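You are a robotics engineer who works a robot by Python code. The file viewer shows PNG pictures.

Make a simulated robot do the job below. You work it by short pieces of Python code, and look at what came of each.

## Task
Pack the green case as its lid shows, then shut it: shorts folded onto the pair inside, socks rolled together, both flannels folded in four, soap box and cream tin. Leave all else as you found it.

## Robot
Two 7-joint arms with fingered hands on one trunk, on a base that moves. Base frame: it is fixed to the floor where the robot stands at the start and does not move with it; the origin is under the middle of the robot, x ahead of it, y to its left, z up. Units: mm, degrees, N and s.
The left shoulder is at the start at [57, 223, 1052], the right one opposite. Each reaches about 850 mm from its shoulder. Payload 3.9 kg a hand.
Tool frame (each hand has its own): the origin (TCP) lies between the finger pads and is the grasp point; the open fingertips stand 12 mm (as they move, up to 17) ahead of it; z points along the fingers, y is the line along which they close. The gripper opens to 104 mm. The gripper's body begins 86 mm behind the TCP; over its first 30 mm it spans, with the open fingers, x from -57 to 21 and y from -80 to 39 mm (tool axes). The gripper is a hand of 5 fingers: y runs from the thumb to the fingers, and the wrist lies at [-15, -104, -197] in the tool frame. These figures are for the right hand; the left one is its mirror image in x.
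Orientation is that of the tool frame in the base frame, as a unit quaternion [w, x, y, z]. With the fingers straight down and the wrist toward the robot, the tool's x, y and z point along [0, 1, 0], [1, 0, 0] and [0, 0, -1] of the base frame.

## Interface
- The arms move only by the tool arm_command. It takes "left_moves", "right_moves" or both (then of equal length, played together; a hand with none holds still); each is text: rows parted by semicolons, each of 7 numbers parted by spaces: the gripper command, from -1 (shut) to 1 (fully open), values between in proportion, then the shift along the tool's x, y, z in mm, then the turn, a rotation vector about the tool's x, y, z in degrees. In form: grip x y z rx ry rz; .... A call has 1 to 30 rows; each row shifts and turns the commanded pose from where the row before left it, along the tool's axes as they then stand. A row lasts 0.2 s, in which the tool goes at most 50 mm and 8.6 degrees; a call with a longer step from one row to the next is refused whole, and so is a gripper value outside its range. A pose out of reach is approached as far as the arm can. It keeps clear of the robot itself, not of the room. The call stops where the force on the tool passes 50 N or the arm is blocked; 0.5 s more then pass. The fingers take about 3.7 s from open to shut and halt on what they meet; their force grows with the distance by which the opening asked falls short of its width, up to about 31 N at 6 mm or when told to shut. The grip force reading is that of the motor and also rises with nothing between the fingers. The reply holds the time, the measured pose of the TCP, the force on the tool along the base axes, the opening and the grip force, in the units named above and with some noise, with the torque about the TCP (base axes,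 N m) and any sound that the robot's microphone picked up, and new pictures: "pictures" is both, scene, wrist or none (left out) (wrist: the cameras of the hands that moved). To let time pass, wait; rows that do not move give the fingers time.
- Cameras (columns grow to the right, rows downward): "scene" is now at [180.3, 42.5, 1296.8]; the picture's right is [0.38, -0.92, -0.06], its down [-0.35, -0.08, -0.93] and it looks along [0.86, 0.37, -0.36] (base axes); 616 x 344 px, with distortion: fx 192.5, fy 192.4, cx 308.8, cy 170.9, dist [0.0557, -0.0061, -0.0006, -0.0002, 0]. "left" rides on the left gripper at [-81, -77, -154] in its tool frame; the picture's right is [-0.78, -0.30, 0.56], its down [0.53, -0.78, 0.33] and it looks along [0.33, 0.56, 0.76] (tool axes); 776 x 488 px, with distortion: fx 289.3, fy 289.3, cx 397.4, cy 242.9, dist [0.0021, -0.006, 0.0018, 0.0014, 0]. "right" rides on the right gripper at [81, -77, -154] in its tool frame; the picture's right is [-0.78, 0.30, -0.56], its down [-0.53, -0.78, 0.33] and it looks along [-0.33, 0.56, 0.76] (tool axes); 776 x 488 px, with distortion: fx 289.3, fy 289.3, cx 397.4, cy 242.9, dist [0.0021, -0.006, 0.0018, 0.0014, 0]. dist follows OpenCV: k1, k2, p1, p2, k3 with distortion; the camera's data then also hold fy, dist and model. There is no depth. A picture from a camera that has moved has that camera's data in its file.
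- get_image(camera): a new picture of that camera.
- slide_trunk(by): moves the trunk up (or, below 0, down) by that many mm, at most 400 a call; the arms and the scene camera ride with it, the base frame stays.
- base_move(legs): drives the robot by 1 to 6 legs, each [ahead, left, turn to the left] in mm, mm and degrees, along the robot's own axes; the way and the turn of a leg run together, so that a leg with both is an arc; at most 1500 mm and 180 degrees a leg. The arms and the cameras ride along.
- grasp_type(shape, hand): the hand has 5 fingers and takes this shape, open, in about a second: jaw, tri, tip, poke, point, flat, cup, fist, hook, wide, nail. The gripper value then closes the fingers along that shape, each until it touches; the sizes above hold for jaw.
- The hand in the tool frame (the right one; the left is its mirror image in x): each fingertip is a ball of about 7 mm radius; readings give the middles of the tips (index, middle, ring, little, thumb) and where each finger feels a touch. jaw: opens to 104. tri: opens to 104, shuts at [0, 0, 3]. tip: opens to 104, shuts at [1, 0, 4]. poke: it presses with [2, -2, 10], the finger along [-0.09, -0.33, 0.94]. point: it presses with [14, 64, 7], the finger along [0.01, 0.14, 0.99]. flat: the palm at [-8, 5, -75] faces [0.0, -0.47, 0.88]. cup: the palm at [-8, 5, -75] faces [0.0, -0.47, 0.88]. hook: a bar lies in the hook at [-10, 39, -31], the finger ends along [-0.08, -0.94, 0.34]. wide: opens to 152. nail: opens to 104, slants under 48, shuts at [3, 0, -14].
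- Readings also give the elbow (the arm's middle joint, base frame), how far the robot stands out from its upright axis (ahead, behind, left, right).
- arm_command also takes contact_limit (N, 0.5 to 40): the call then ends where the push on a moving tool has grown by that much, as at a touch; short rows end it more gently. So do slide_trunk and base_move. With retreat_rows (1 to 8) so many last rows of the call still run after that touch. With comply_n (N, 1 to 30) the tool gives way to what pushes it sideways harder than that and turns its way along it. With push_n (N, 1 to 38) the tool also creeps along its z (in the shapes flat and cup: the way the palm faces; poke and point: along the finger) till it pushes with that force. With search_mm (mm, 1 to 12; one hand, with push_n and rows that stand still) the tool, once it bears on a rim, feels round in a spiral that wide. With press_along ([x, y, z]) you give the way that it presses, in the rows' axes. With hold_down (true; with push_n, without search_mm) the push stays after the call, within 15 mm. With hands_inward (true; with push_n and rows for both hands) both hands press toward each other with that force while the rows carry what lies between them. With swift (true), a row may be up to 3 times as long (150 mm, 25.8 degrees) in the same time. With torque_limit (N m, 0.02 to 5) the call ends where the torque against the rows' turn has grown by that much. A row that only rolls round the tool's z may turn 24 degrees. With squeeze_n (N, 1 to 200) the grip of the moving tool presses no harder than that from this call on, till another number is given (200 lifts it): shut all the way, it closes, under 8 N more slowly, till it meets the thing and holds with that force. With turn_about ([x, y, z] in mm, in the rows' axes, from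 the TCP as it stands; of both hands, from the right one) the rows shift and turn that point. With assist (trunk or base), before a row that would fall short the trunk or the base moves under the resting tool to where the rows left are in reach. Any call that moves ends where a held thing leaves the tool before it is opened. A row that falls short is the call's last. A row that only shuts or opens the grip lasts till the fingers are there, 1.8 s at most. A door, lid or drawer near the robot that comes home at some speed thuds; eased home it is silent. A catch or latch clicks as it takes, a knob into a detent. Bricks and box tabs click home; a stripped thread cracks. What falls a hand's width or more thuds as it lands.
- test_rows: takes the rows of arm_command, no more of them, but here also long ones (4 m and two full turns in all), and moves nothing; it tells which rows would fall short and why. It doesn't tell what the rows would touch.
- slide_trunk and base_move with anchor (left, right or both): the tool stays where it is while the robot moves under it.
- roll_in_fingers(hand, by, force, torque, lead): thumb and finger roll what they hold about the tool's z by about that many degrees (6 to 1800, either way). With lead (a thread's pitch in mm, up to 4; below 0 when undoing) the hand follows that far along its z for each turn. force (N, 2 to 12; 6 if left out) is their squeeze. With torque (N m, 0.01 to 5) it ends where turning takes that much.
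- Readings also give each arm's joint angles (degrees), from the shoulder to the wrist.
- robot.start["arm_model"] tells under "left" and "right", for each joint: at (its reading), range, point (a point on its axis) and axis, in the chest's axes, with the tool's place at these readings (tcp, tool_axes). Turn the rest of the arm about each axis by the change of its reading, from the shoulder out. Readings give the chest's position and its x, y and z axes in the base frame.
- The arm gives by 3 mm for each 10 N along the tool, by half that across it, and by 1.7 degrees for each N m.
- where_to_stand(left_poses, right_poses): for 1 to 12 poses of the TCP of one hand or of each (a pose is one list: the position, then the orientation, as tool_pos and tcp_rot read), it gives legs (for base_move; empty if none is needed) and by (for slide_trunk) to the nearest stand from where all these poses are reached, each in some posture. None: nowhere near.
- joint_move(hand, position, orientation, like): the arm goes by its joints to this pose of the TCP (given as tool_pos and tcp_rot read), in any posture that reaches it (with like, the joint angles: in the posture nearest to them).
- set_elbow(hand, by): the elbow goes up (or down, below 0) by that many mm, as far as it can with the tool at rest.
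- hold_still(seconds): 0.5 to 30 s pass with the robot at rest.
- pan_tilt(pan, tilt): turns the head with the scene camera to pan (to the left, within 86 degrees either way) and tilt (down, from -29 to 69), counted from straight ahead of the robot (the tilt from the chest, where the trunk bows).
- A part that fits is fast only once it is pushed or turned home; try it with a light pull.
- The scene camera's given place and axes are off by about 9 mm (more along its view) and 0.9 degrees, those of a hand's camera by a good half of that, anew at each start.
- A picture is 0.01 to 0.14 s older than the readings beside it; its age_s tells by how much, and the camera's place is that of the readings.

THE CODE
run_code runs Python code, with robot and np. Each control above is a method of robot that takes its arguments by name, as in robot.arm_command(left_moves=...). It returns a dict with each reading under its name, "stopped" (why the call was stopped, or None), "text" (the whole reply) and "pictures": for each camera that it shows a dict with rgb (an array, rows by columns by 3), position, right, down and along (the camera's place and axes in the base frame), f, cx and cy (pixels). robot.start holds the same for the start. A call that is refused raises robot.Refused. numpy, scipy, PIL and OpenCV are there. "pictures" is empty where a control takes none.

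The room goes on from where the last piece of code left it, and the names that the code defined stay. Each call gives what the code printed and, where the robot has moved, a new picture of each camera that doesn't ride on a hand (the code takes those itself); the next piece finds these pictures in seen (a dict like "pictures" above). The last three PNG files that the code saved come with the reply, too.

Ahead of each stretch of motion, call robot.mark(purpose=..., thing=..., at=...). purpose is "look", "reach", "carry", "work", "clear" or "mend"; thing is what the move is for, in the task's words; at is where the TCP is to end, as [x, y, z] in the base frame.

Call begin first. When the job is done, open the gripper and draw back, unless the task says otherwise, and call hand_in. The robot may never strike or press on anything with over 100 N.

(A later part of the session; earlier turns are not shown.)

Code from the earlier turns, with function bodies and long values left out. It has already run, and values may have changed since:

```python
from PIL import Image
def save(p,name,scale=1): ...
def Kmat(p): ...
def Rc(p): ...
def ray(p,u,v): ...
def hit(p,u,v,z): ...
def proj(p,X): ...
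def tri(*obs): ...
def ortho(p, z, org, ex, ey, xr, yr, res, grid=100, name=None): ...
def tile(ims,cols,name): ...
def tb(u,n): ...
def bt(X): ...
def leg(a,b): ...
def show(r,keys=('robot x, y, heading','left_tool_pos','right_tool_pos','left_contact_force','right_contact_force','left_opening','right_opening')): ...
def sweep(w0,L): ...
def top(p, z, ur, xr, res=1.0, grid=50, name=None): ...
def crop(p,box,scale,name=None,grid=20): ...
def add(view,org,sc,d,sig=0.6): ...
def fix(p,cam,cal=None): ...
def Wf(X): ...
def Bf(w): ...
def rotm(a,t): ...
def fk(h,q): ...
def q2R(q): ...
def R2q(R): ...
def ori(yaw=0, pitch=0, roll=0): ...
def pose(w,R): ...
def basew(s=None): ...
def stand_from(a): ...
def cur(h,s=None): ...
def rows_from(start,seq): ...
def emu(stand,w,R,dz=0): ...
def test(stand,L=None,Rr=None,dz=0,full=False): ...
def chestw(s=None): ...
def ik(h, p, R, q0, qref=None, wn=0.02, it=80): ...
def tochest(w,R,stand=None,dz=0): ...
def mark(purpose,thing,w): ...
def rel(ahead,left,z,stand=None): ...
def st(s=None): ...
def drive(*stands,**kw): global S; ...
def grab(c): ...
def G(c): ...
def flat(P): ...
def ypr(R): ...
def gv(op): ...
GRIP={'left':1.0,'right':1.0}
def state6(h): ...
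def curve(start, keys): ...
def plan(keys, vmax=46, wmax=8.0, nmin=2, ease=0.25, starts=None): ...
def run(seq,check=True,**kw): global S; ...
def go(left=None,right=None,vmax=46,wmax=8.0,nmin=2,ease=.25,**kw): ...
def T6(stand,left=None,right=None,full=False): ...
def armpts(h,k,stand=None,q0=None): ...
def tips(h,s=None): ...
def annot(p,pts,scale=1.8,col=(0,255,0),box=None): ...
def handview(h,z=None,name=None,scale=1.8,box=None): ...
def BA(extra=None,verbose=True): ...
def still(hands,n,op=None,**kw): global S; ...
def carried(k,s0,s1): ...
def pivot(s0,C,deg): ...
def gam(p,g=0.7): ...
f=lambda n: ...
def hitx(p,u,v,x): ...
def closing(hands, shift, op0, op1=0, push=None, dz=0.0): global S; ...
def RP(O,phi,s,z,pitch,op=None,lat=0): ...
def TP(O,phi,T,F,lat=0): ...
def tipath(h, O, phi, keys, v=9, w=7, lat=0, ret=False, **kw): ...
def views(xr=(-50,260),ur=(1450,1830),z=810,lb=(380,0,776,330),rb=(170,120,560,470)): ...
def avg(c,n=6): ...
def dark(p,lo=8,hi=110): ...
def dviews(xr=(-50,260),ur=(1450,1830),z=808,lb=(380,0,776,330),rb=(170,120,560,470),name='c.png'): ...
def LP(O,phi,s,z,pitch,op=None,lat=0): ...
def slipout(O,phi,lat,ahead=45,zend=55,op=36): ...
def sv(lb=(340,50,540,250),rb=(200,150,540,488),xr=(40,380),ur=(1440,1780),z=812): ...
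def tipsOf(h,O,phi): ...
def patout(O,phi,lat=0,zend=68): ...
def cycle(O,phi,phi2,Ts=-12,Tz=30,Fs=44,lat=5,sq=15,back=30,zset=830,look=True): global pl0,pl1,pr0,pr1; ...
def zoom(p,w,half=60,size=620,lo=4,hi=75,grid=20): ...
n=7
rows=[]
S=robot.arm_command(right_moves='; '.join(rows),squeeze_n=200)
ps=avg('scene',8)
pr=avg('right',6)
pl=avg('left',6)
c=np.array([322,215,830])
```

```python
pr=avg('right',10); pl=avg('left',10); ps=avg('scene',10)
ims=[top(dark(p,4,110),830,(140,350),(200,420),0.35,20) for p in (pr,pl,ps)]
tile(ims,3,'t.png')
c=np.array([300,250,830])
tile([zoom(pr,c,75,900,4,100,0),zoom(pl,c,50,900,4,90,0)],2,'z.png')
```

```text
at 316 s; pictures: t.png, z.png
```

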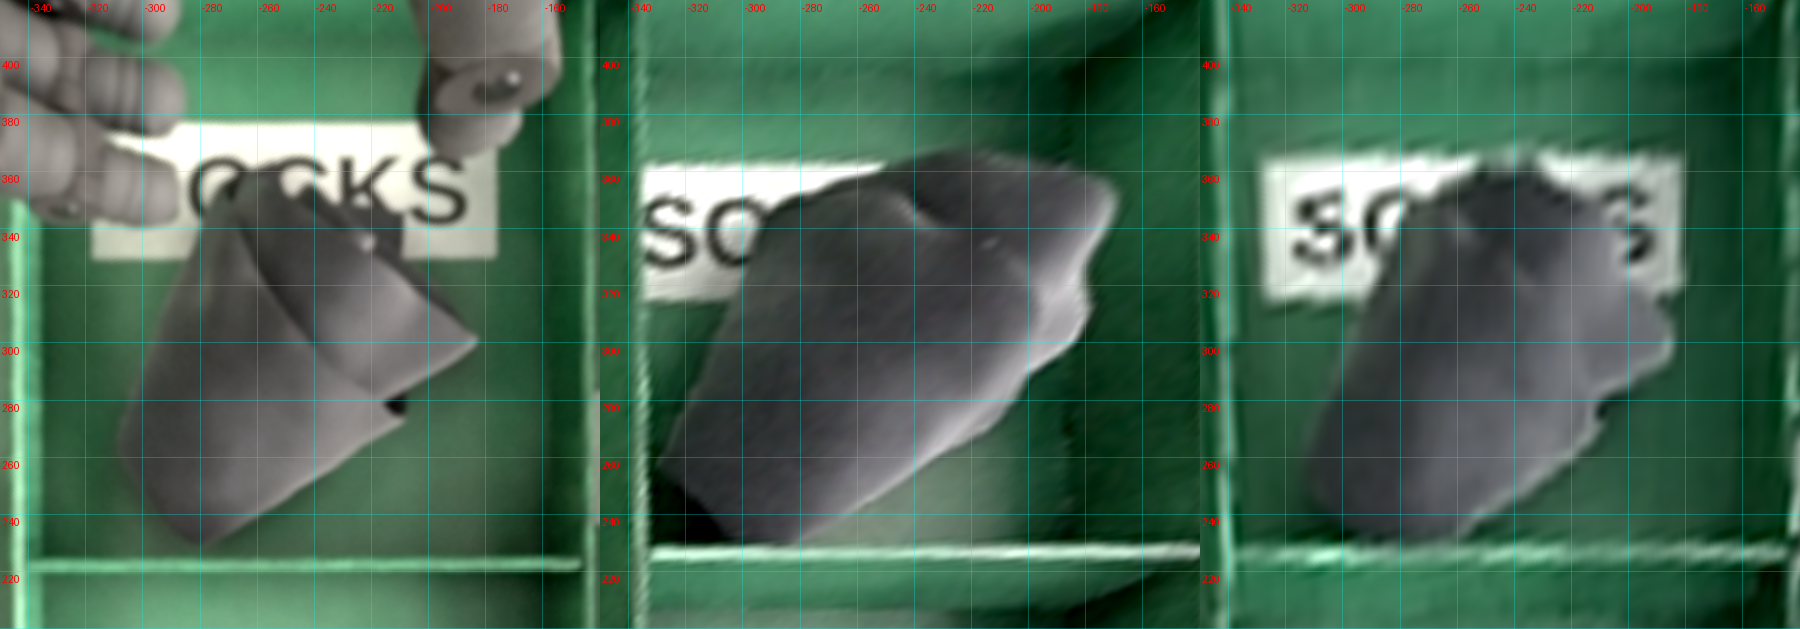

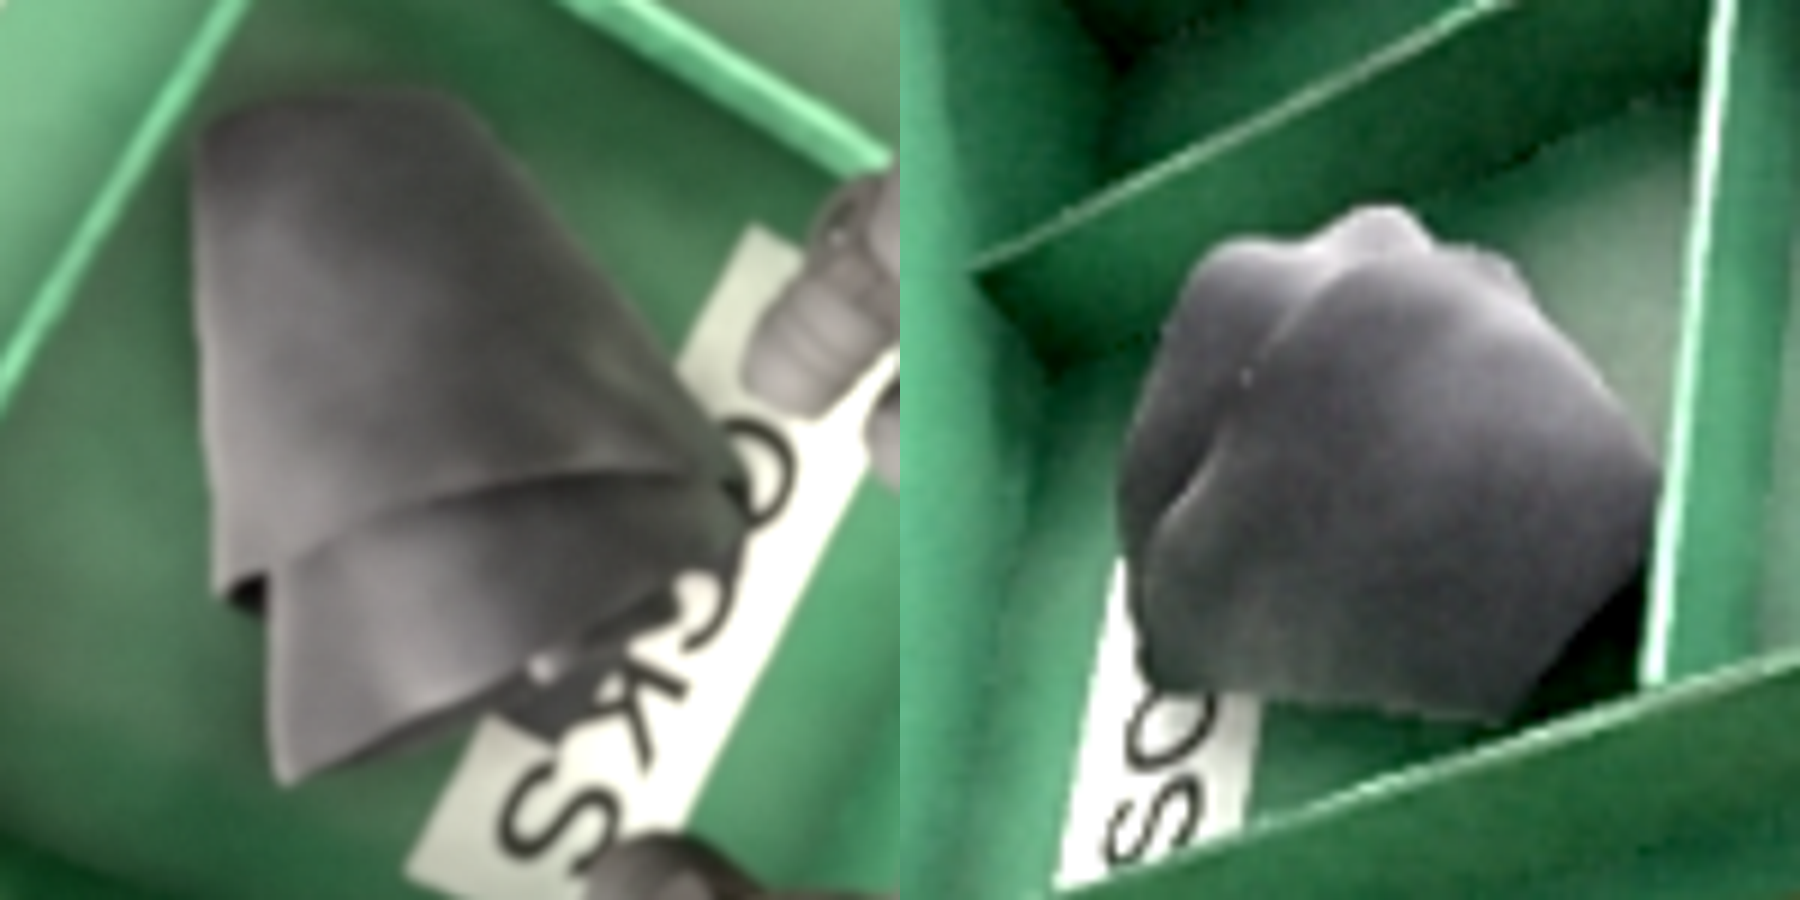

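```python
mark('reach','teal flannel',[395,1485,815])
drive([-190,1540,0]); print(S['stopped']); st()
ps=avg('scene',10); pl=avg('left',6); pr=avg('right',6)
save(G('scene'),'s.png',2)
top(ps,802,(1150,1990),(250,760),0.6,50,'t.png')
tile([Image.fromarray(G('left')['rgb']),Image.fromarray(G('right')['rgb'])],2,'h.png')
```

```text
None
t 322.4 stopped: None base [-186.5 1537.1   -0.4] chest [-207.6 1539.8 1192.5] trunk [-307.0, 84.0]
  left [ 215.  1639.2 1000.6] ypr [-75.3  -0.3   0.1] F [ 0.  -0.1 -0.6] open 39.4 gf 0.1 q [57, 40, -44, 116, 82, -84, -14] elb [  52. 1965. 1056.]
  right [ 272.8 1253.  1000.1] ypr [ 71.4 -25.    0.1] F [ 0.1  0.8 -0.4] open 45.4 gf 0.0 q [77, 52, -63, 94, 88, -96, -31] elb [  42. 1071. 1145.]
Traceback (most recent call last):
  File "code89", line 5, in <module>
    top(ps,802,(1150,1990),(250,760),0.6,50,'t.png')
    ~~~^^^^^^^^^^^^^^^^^^^^^^^^^^^^^^^^^^^^^^^^^^^^^
  File "code9", line 4, in top
    return ortho(p,z,F0,-EY,EX,(-ur[1],-ur[0]),xr,res,grid,name)
  File "code4", line 12, in ortho
    I=Image.fromarray(im)
TypeError: Cannot handle this data type: (1, 1, 3), <f8
at 322 s; pictures: scene, s.png
```

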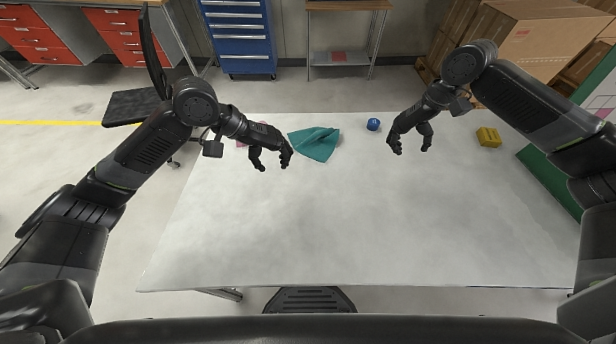

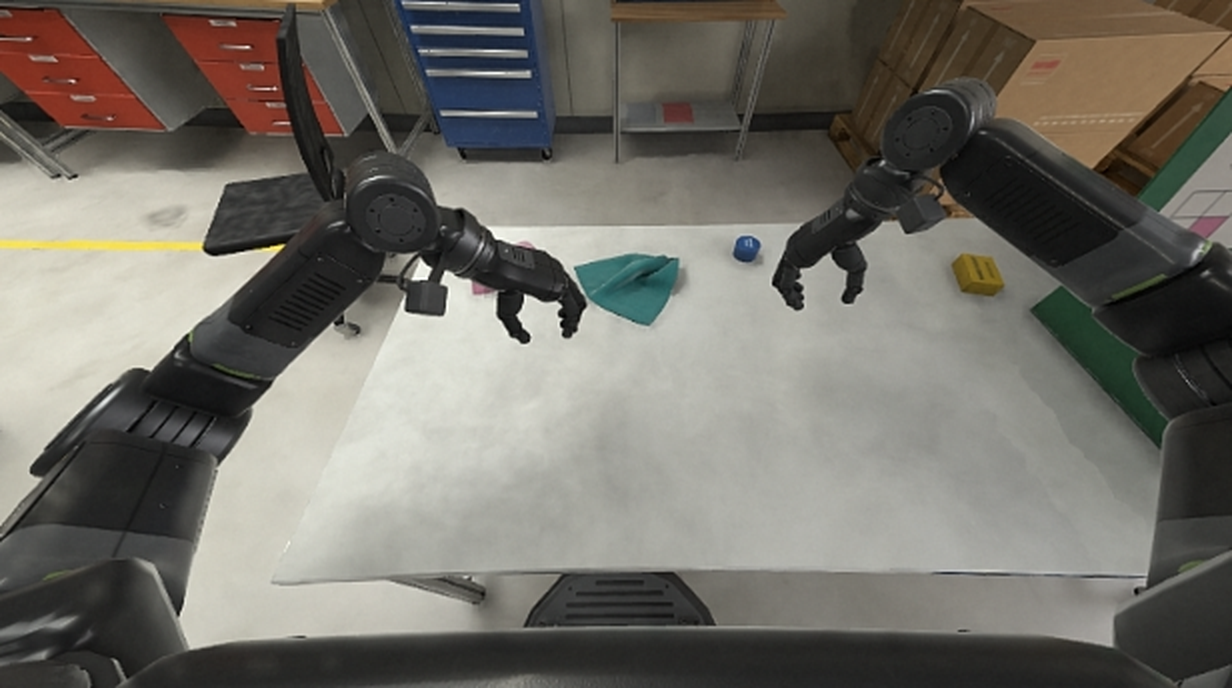

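```python
def A8(c,n=6):
    q=avg(c,n); q['rgb']=np.clip(q['rgb'],0,255).astype(np.uint8); return q
ps=A8('scene',12); pl=A8('left'); pr=A8('right')
tile([top(gam(p,0.7),802,(1350,1720),(330,680),0.55,20) for p in (ps,pr,pl)],3,'t.png')
tile([Image.fromarray(pl['rgb']),Image.fromarray(pr['rgb'])],2,'h.png')
```

```text
at 322 s; pictures: h.png
```

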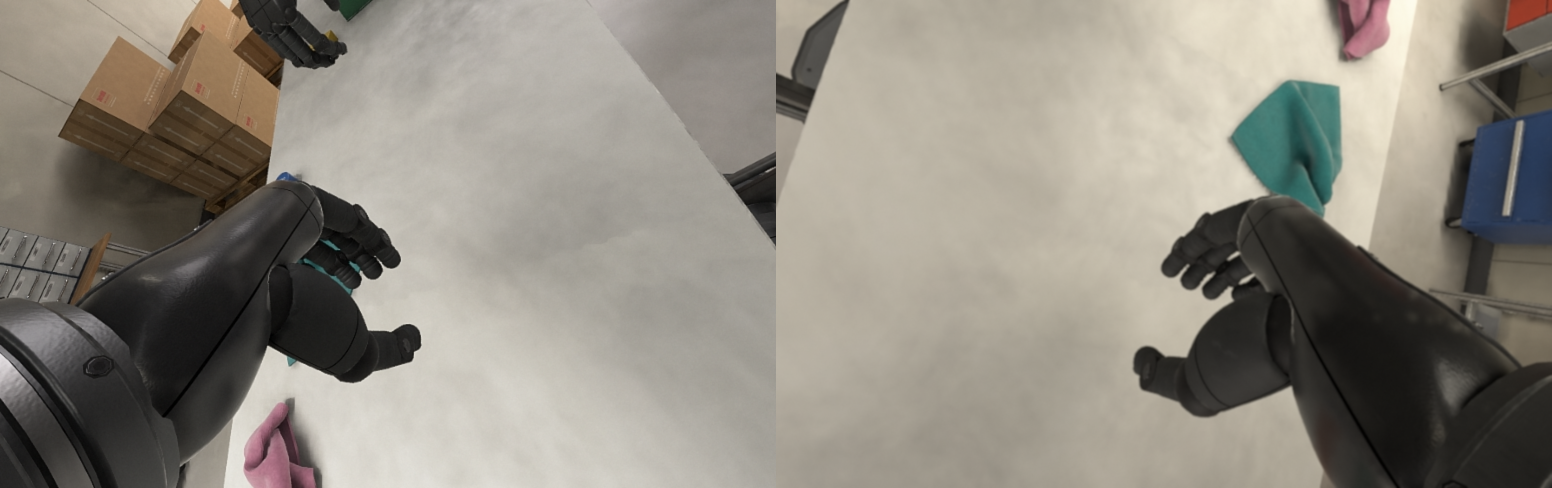

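```python
ims=[top(dark(p,10,200),802,(1350,1720),(330,680),0.45,20) for p in (ps,pr)]
tile(ims,2,'t2.png')
c=np.array([510,1520,810])
tile([zoom(ps,c,36,900,10,200,10),zoom(pr,c,85,900,10,200,10)],2,'z.png')
```

```text
at 322 s; pictures: t2.png, z.png
```

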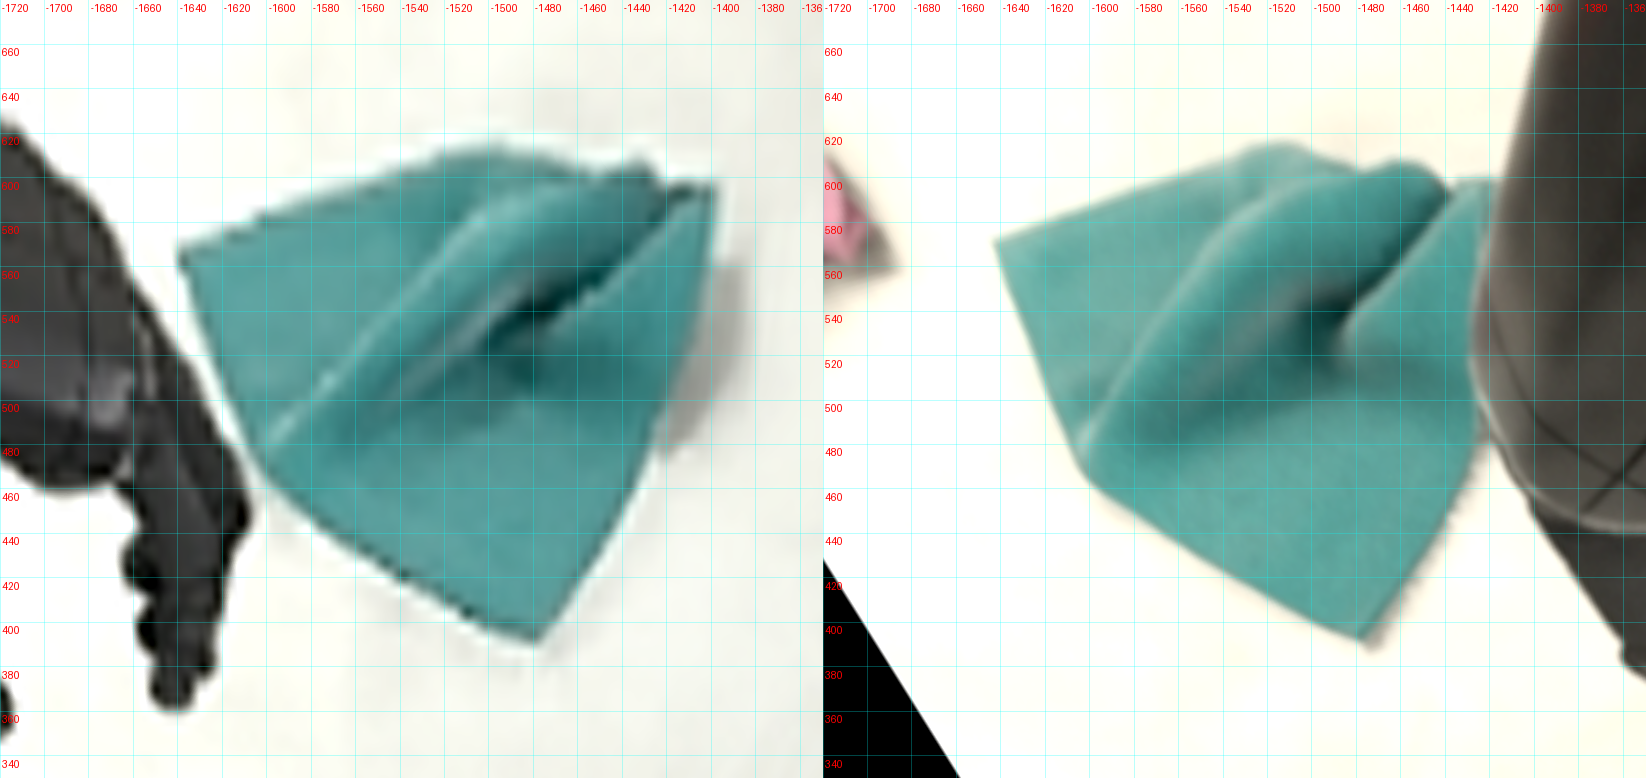

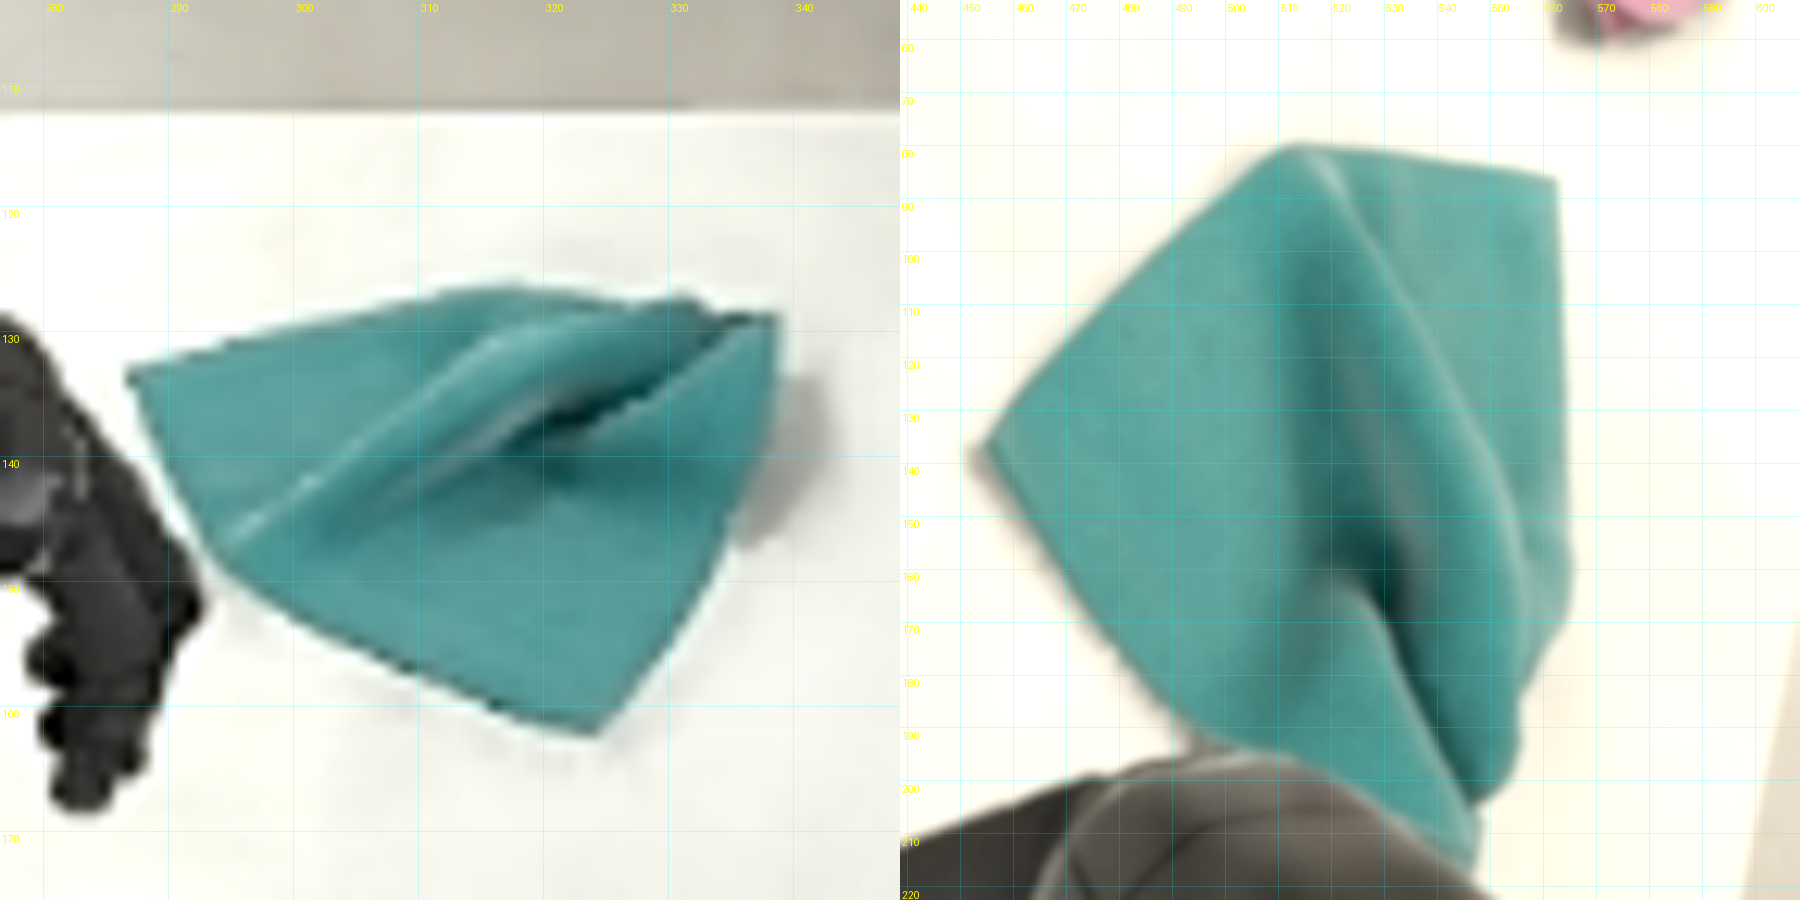

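```python
PA=[428,1479,815,-17,0,0]; PB=[560,1605,815,-84,0,0]
for stand in ([-186,1537,0],[-150,1560,-10],[-150,1600,-18],[-170,1620,-22],[-140,1620,-25]):
    r=lambda a,l,z,y:[*rel(a,l,z,stand),stand[2]+y,0,0]
    L=[[560,1605,900,-84,0,0],PB,r(520,108,1060,-15),r(400,108,1030,-15),r(500,108,930,-15),r(400,108,820,-15)]
    R=[[428,1479,900,-17,0,0],PA,r(520,-108,1060,15),r(400,-108,1030,15),r(500,-108,930,15),r(400,-108,820,15)]
    print(stand); print(T6(stand,L,R,True))
```

```text
[-186, 1537, 0]
left hand would fall short: row 1, 2, 3 (row 1: the arm is stretched; short by 106.0 mm and 2.0 degrees; another posture of the arm reaches the last pose; with assist the robot looks for a place from which the rows are in reach)
[-150, 1560, -10]
left hand would fall short: row 1, 2, 3 (row 1: the arm is stretched; short by 38.0 mm and 0.0 degrees; another posture of the arm reaches the last pose; with assist the robot looks for a place from which the rows are in reach)
[-150, 1600, -18]
left hand would fall short: row 1, 2 (row 1: the arm is stretched; short by 12.0 mm and 0.0 degrees; another posture of the arm reaches the last pose; with assist the robot looks for a place from which the rows are in reach)
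[-170, 1620, -22]
left hand would fall short: row 1, 2 (row 1: the arm is stretched; short by 21.0 mm and 1.0 degrees; another posture of the arm reaches the last pose; with assist the robot looks for a place from which the rows are in reach)
[-140, 1620, -25]
every row is in reach
at 322 s; pictures: scene
```

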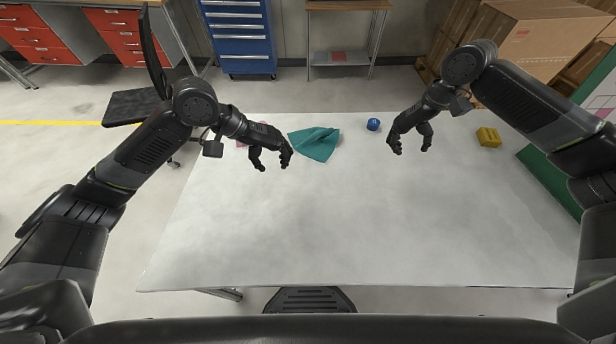

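```python
mark('reach','teal flannel',[428,1479,812])
r=go(right=[[345,1350,975,35,-12,0,36],[424,1476,870,-15,0,0,36]],left=[[250,1700,985,-58,0,0,36],[300,1750,950,-40,0,0,36]]); st()
ps=A8('scene',8); pl=A8('left'); pr=A8('right')
ims=[top(dark(p,10,200),803,(1380,1680),(340,640),0.48,20) for p in (pl,pr,ps)]
tile(ims,3,'t2.png')
tile([Image.fromarray(pl['rgb']),Image.fromarray(pr['rgb'])],2,'h.png')
```

```text
t 326.4 stopped: None base [-186.5 1537.2   -0.4] chest [-206.7 1542.3 1192.7] trunk [-307.0, 84.0]
  left [ 300.4 1750.6  949.5] ypr [-40.2   0.2  -0.1] F [-0.   0.1 -0.7] open 36.7 gf 0.1 q [48, 50, -40, 108, 67, -73, 2] elb [   2. 2007. 1051.]
  right [ 424.4 1476.8  870.9] ypr [-14.6  -0.1  -0.2] F [0.  0.1 0.3] open 34.0 gf 0.0 q [66, 14, -72, 73, 29, -80, 70] elb [ 125. 1255. 1061.]
  + left joints allow a turn about the tool's z of : [170.0, -160.0]
  + right joints allow a turn about the tool's z of : [60.0, -100.0]
at 326 s; pictures: scene, t2.png, h.png
```

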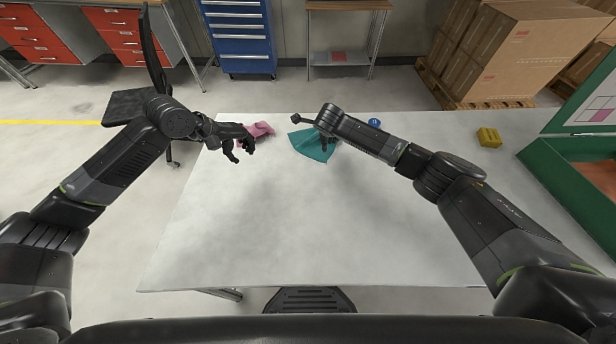

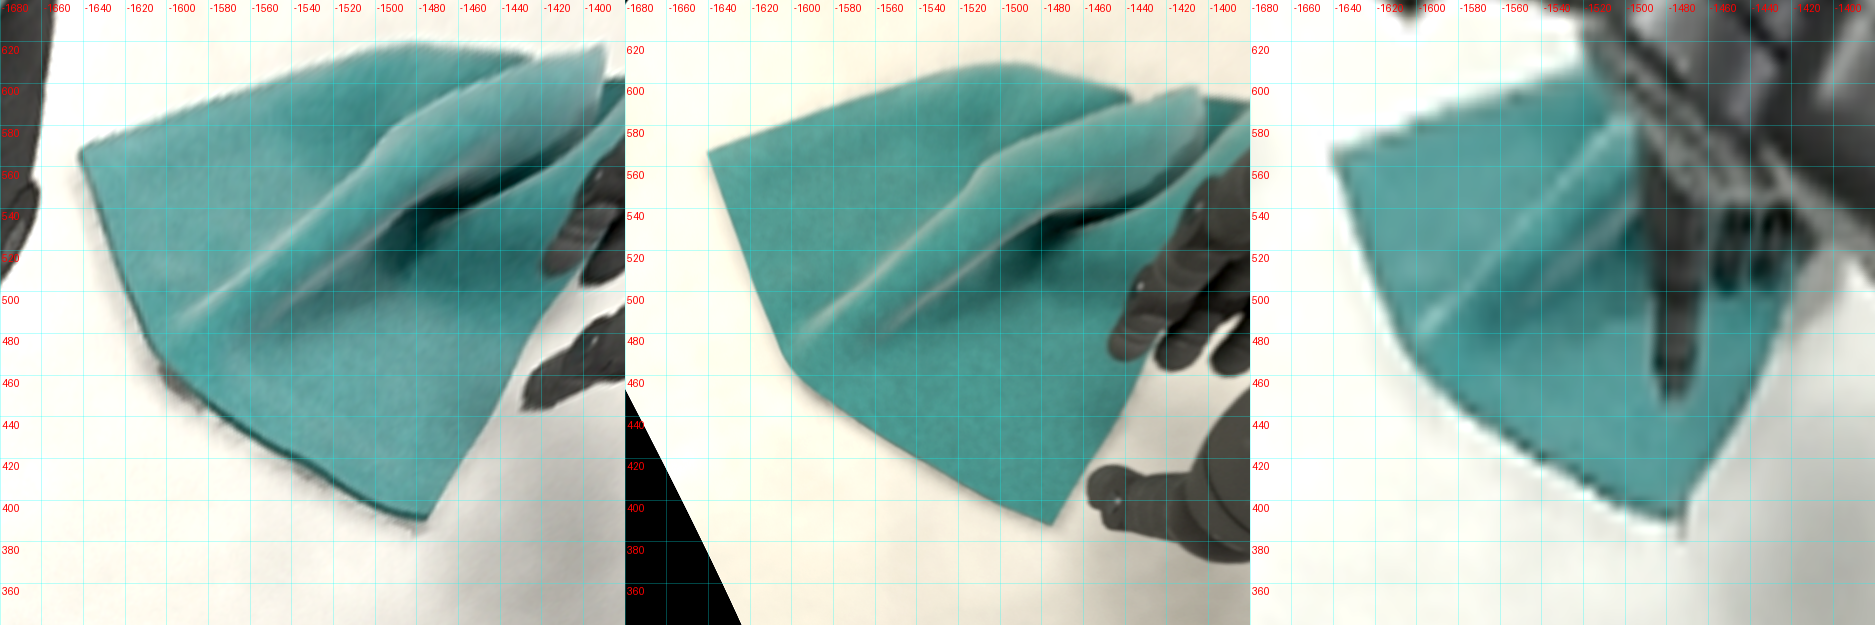

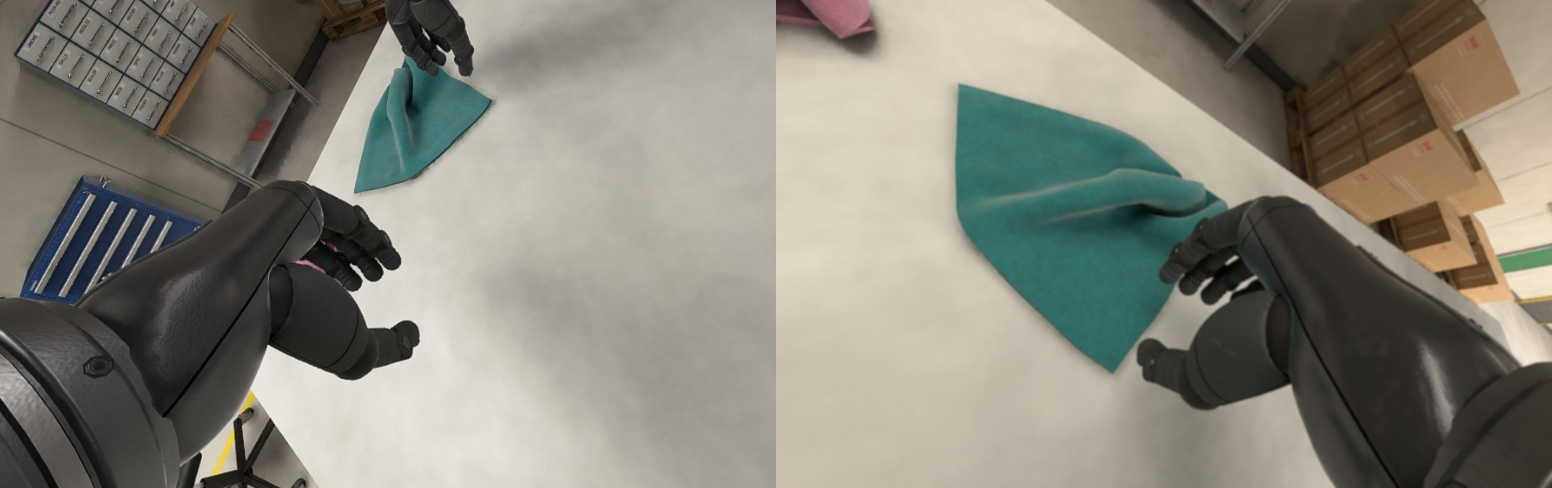

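```python
r=go(right=[[427,1479,817,-16,0,0,38]],vmax=30)
still(('right',),5,push_n=5); st()
still(('right',),2,op=0,push_n=5); st()
print([ (k,v) for k,v in S.items() if 'touch' in k])
pr=A8('right',3); pl=A8('left',3)
c=np.array([427,1479,810])
tile([zoom(pr,c,110,800,10,200,0),zoom(pl,c,50,800,10,200,0)],2,'z.png')
```

```text
t 328.9 stopped: None base [-186.5 1537.2   -0.4] chest [-207.3 1542.4 1192.7] trunk [-307.0, 84.0]
  left [ 300.  1750.6  949.7] ypr [-40.2   0.2  -0.1] F [ 0.   0.2 -0.5] open 36.7 gf 0.0 q [48, 50, -40, 108, 67, -73, 2] elb [   3. 2006. 1051.]
  right [ 427.4 1478.9  815.1] ypr [-16.3   0.3   0.2] F [ 0.4 -0.5  4.5] open 37.8 gf 0.0 q [63, 12, -75, 66, 25, -74, 74] elb [ 118. 1269. 1042.]
  + left_mean force : [0.15, -0.19, -0.46]
  + right_mean force : [-0.46, -0.06, 3.25]
  + right joints allow a turn about the tool's z of : [50.0, -100.0]
t 331.3 stopped: None base [-186.5 1537.2   -0.4] chest [-207.4 1542.6 1192.6] trunk [-307.0, 84.0]
  left [ 299.9 1750.7  949.8] ypr [-40.2   0.2  -0.1] F [ 0.   0.  -0.4] open 36.7 gf 0.0 q [48, 50, -40, 108, 67, -73, 2] elb [   3. 2006. 1051.]
  right [ 426.9 1479.7  816.3] ypr [-16.3   0.2   0.1] F [-0.2 -0.1  4.8] open 0.0 gf 31.2 q [63, 12, -74, 66, 25, -74, 74] elb [ 118. 1269. 1042.]
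  + left_mean force : [0.05, -0.05, -0.39]
  + right_mean force : [-0.25, -0.16, 4.91]
  + right joints allow a turn about the tool's z of : [50.0, -100.0]
[]
at 331 s; pictures: scene, z.png
```

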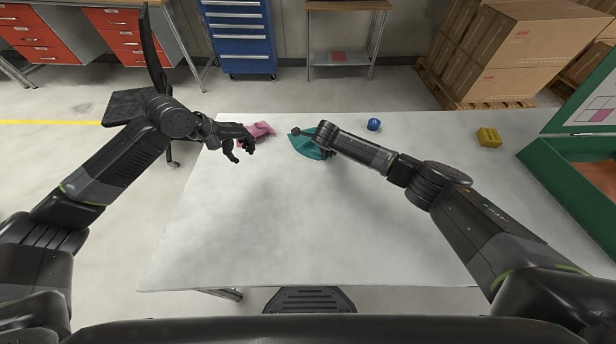

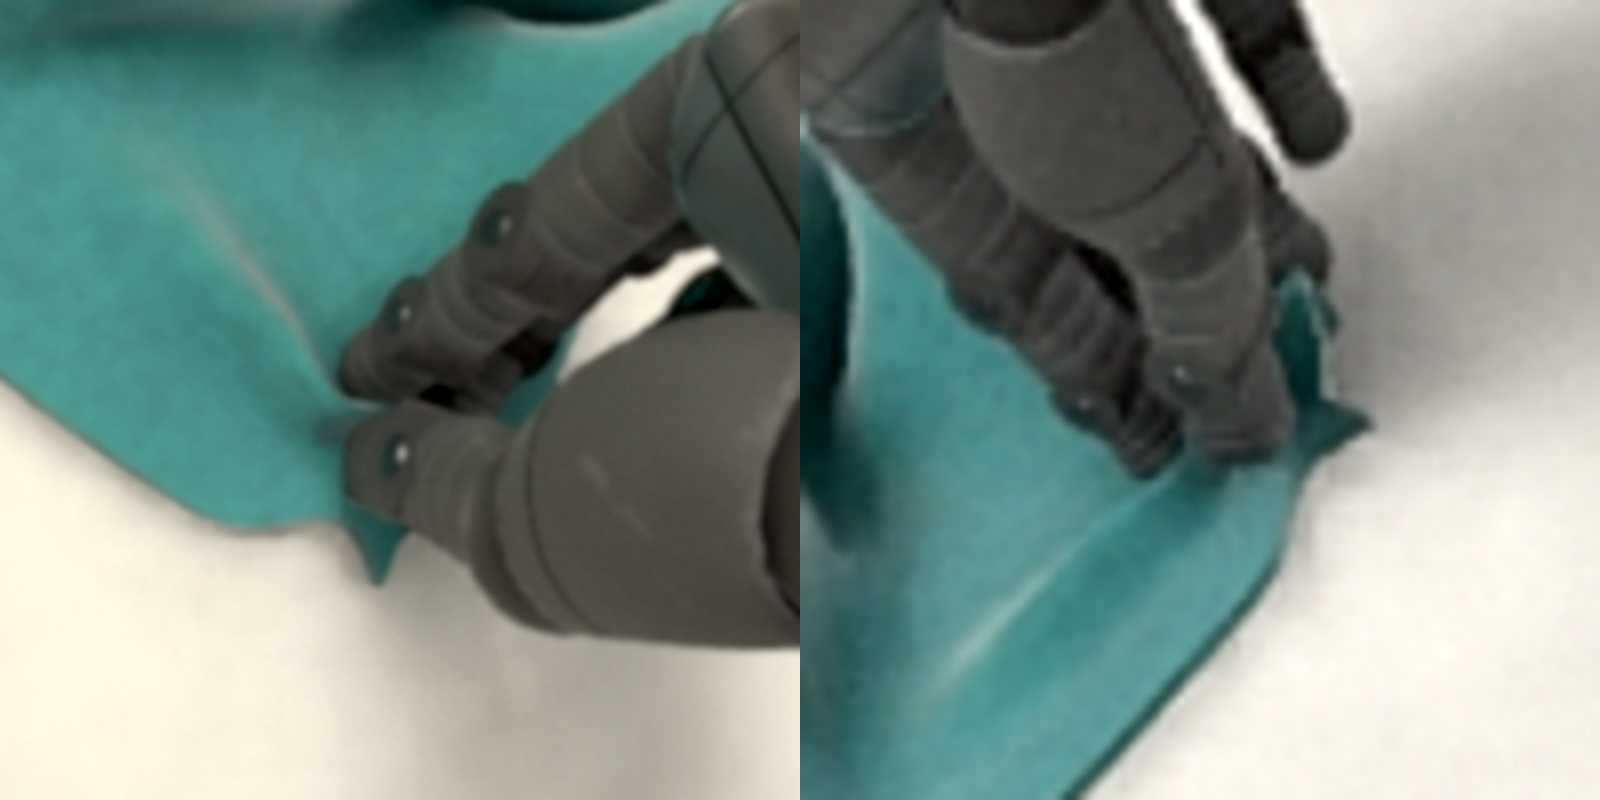

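```python
mark('work','teal flannel',[310,1405,826])
r=go(right=[[415,1472,826,-12,0,0],[310,1405,826,15,0,0]],left=[[305,1745,945,-40,0,0,38],[345,1690,900,-40,0,0,38]],vmax=30); st()
ps=A8('scene',8); pl=A8('left'); pr=A8('right')
ims=[top(dark(p,10,200),803,(1340,1680),(240,580),0.55,20) for p in (pl,pr,ps)]
tile(ims,3,'t2.png')
tile([Image.fromarray(pl['rgb']),Image.fromarray(pr['rgb'])],2,'h.png')
```

```text
t 333.8 stopped: None base [-186.5 1537.2   -0.4] chest [-206.9 1541.1 1192.2] trunk [-307.0, 84.0]
  left [ 345.2 1689.9  899.8] ypr [-39.7  -0.2   0.1] F [ 0.3 -0.1 -0.5] open 37.8 gf 0.0 q [50, 37, -46, 96, 57, -70, 2] elb [  43. 1950. 1023.]
  right [ 309.9 1403.6  823.4] ypr [14.8 -0.  -0.3] F [0.5 0.1 0.5] open 0.0 gf 30.9 q [58, 42, -77, 104, 34, -61, 54] elb [  44. 1112. 1053.]
  + left joints allow a turn about the tool's z of : [150.0, -90.0]
  + right joints allow a turn about the tool's z of : [140.0, -190.0]
at 334 s; pictures: scene, t2.png, h.png
```

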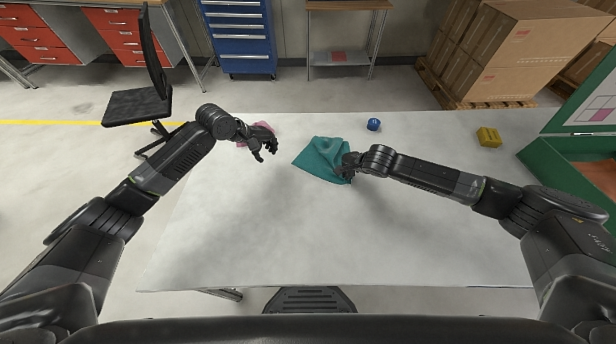

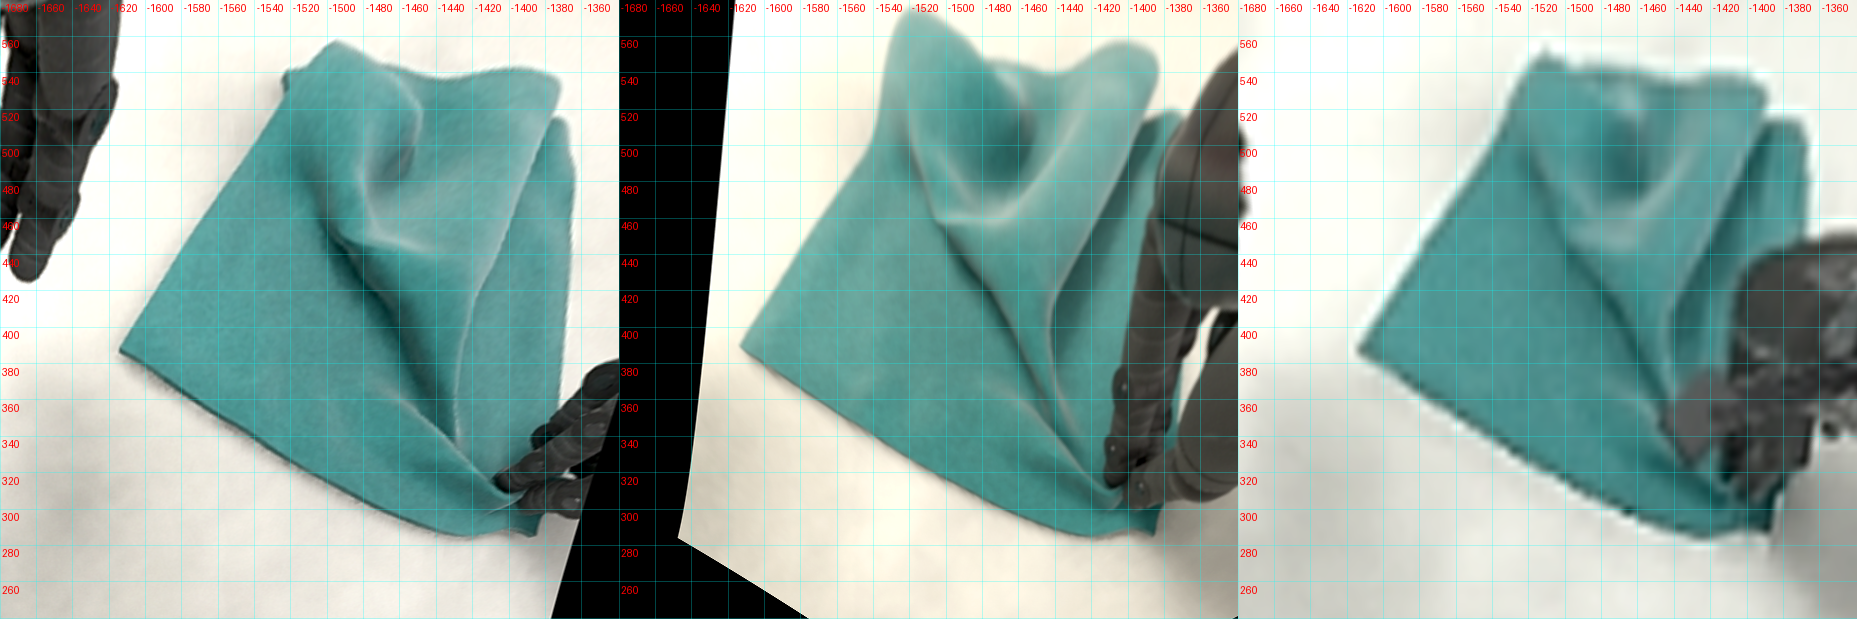

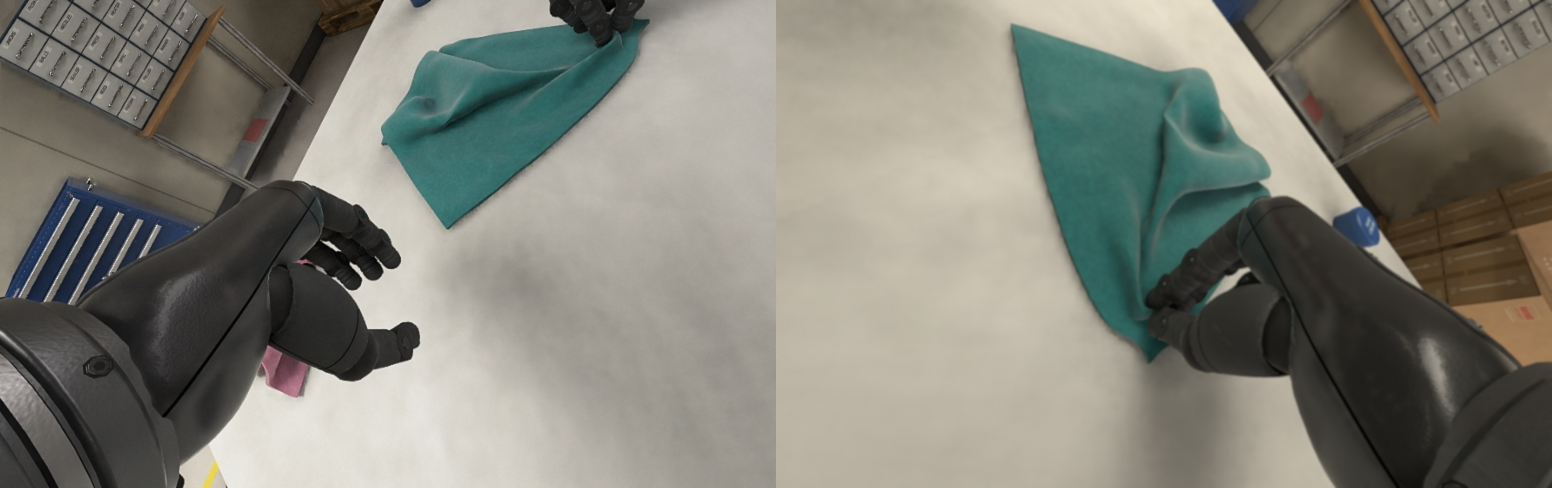

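```python
mark('reach','teal flannel',[401.5,1578,815])
r=go(left=[[396,1592,850,-47,0,0,38],[401.5,1578,817,-48,0,0,38]],vmax=36)
still(('left',),4,push_n=5); st()
still(('left',),2,op=0,push_n=5); st()
pr=A8('right',3); pl=A8('left',3)
c=np.array([401,1578,810])
tile([zoom(pl,c,110,800,10,200,0),zoom(pr,c,70,800,10,200,0)],2,'z.png')
r_=lambda a,l,z,y,p=0:[*rel(a,l,z),y,p,0]
L=[r_(540,103,950,-15),r_(480,103,1060,-15),r_(400,103,1030,-15),r_(520,103,920,-15),r_(420,103,825,-15)]
R=[r_(540,-103,950,15),r_(480,-103,1060,15),r_(400,-103,1030,15),r_(520,-103,920,15),r_(420,-103,825,15)]
print(T6(None,L,R,True))
```

```text
t 336.9 stopped: None base [-186.5 1537.2   -0.4] chest [-207.5 1540.3 1192.3] trunk [-307.0, 84.0]
  left [ 401.5 1576.8  814.5] ypr [-48.2   0.2   0. ] F [-0.4  0.   5.5] open 35.6 gf 0.0 q [53, 16, -53, 66, 55, -58, -14] elb [  90. 1835. 1003.]
  right [ 309.7 1403.2  823.4] ypr [14.8  0.1 -0.2] F [ 0.7 -0.   0.3] open 0.0 gf 30.9 q [58, 42, -77, 104, 34, -61, 54] elb [  44. 1112. 1053.]
  + left_mean force : [0.14, -0.09, 3.21]
  + right_mean force : [-0.6, -0.4, 0.39]
  + left joints allow a turn about the tool's z of : [40.0, -120.0]
t 339.6 stopped: None base [-186.5 1537.2   -0.4] chest [-207.4 1540.4 1192.3] trunk [-307.0, 84.0]
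  left [ 401.1 1576.3  815.2] ypr [-48.2   0.1  -0.1] F [ 0.2 -0.5  5.2] open 0.0 gf 30.9 q [53, 16, -53, 66, 55, -58, -13] elb [  90. 1835. 1003.]
  right [ 309.8 1403.2  823.5] ypr [14.8  0.1 -0.2] F [0.9 0.6 0.4] open 0.0 gf 31.4 q [58, 42, -77, 104, 34, -61, 54] elb [  44. 1112. 1053.]
  + left_mean force : [0.53, 0.6, 5.06]
  + right_mean force : [-0.56, -0.75, 0.37]
  + left joints allow a turn about the tool's z of : [50.0, -120.0]
every row is in reach
at 340 s; pictures: scene, z.png
```

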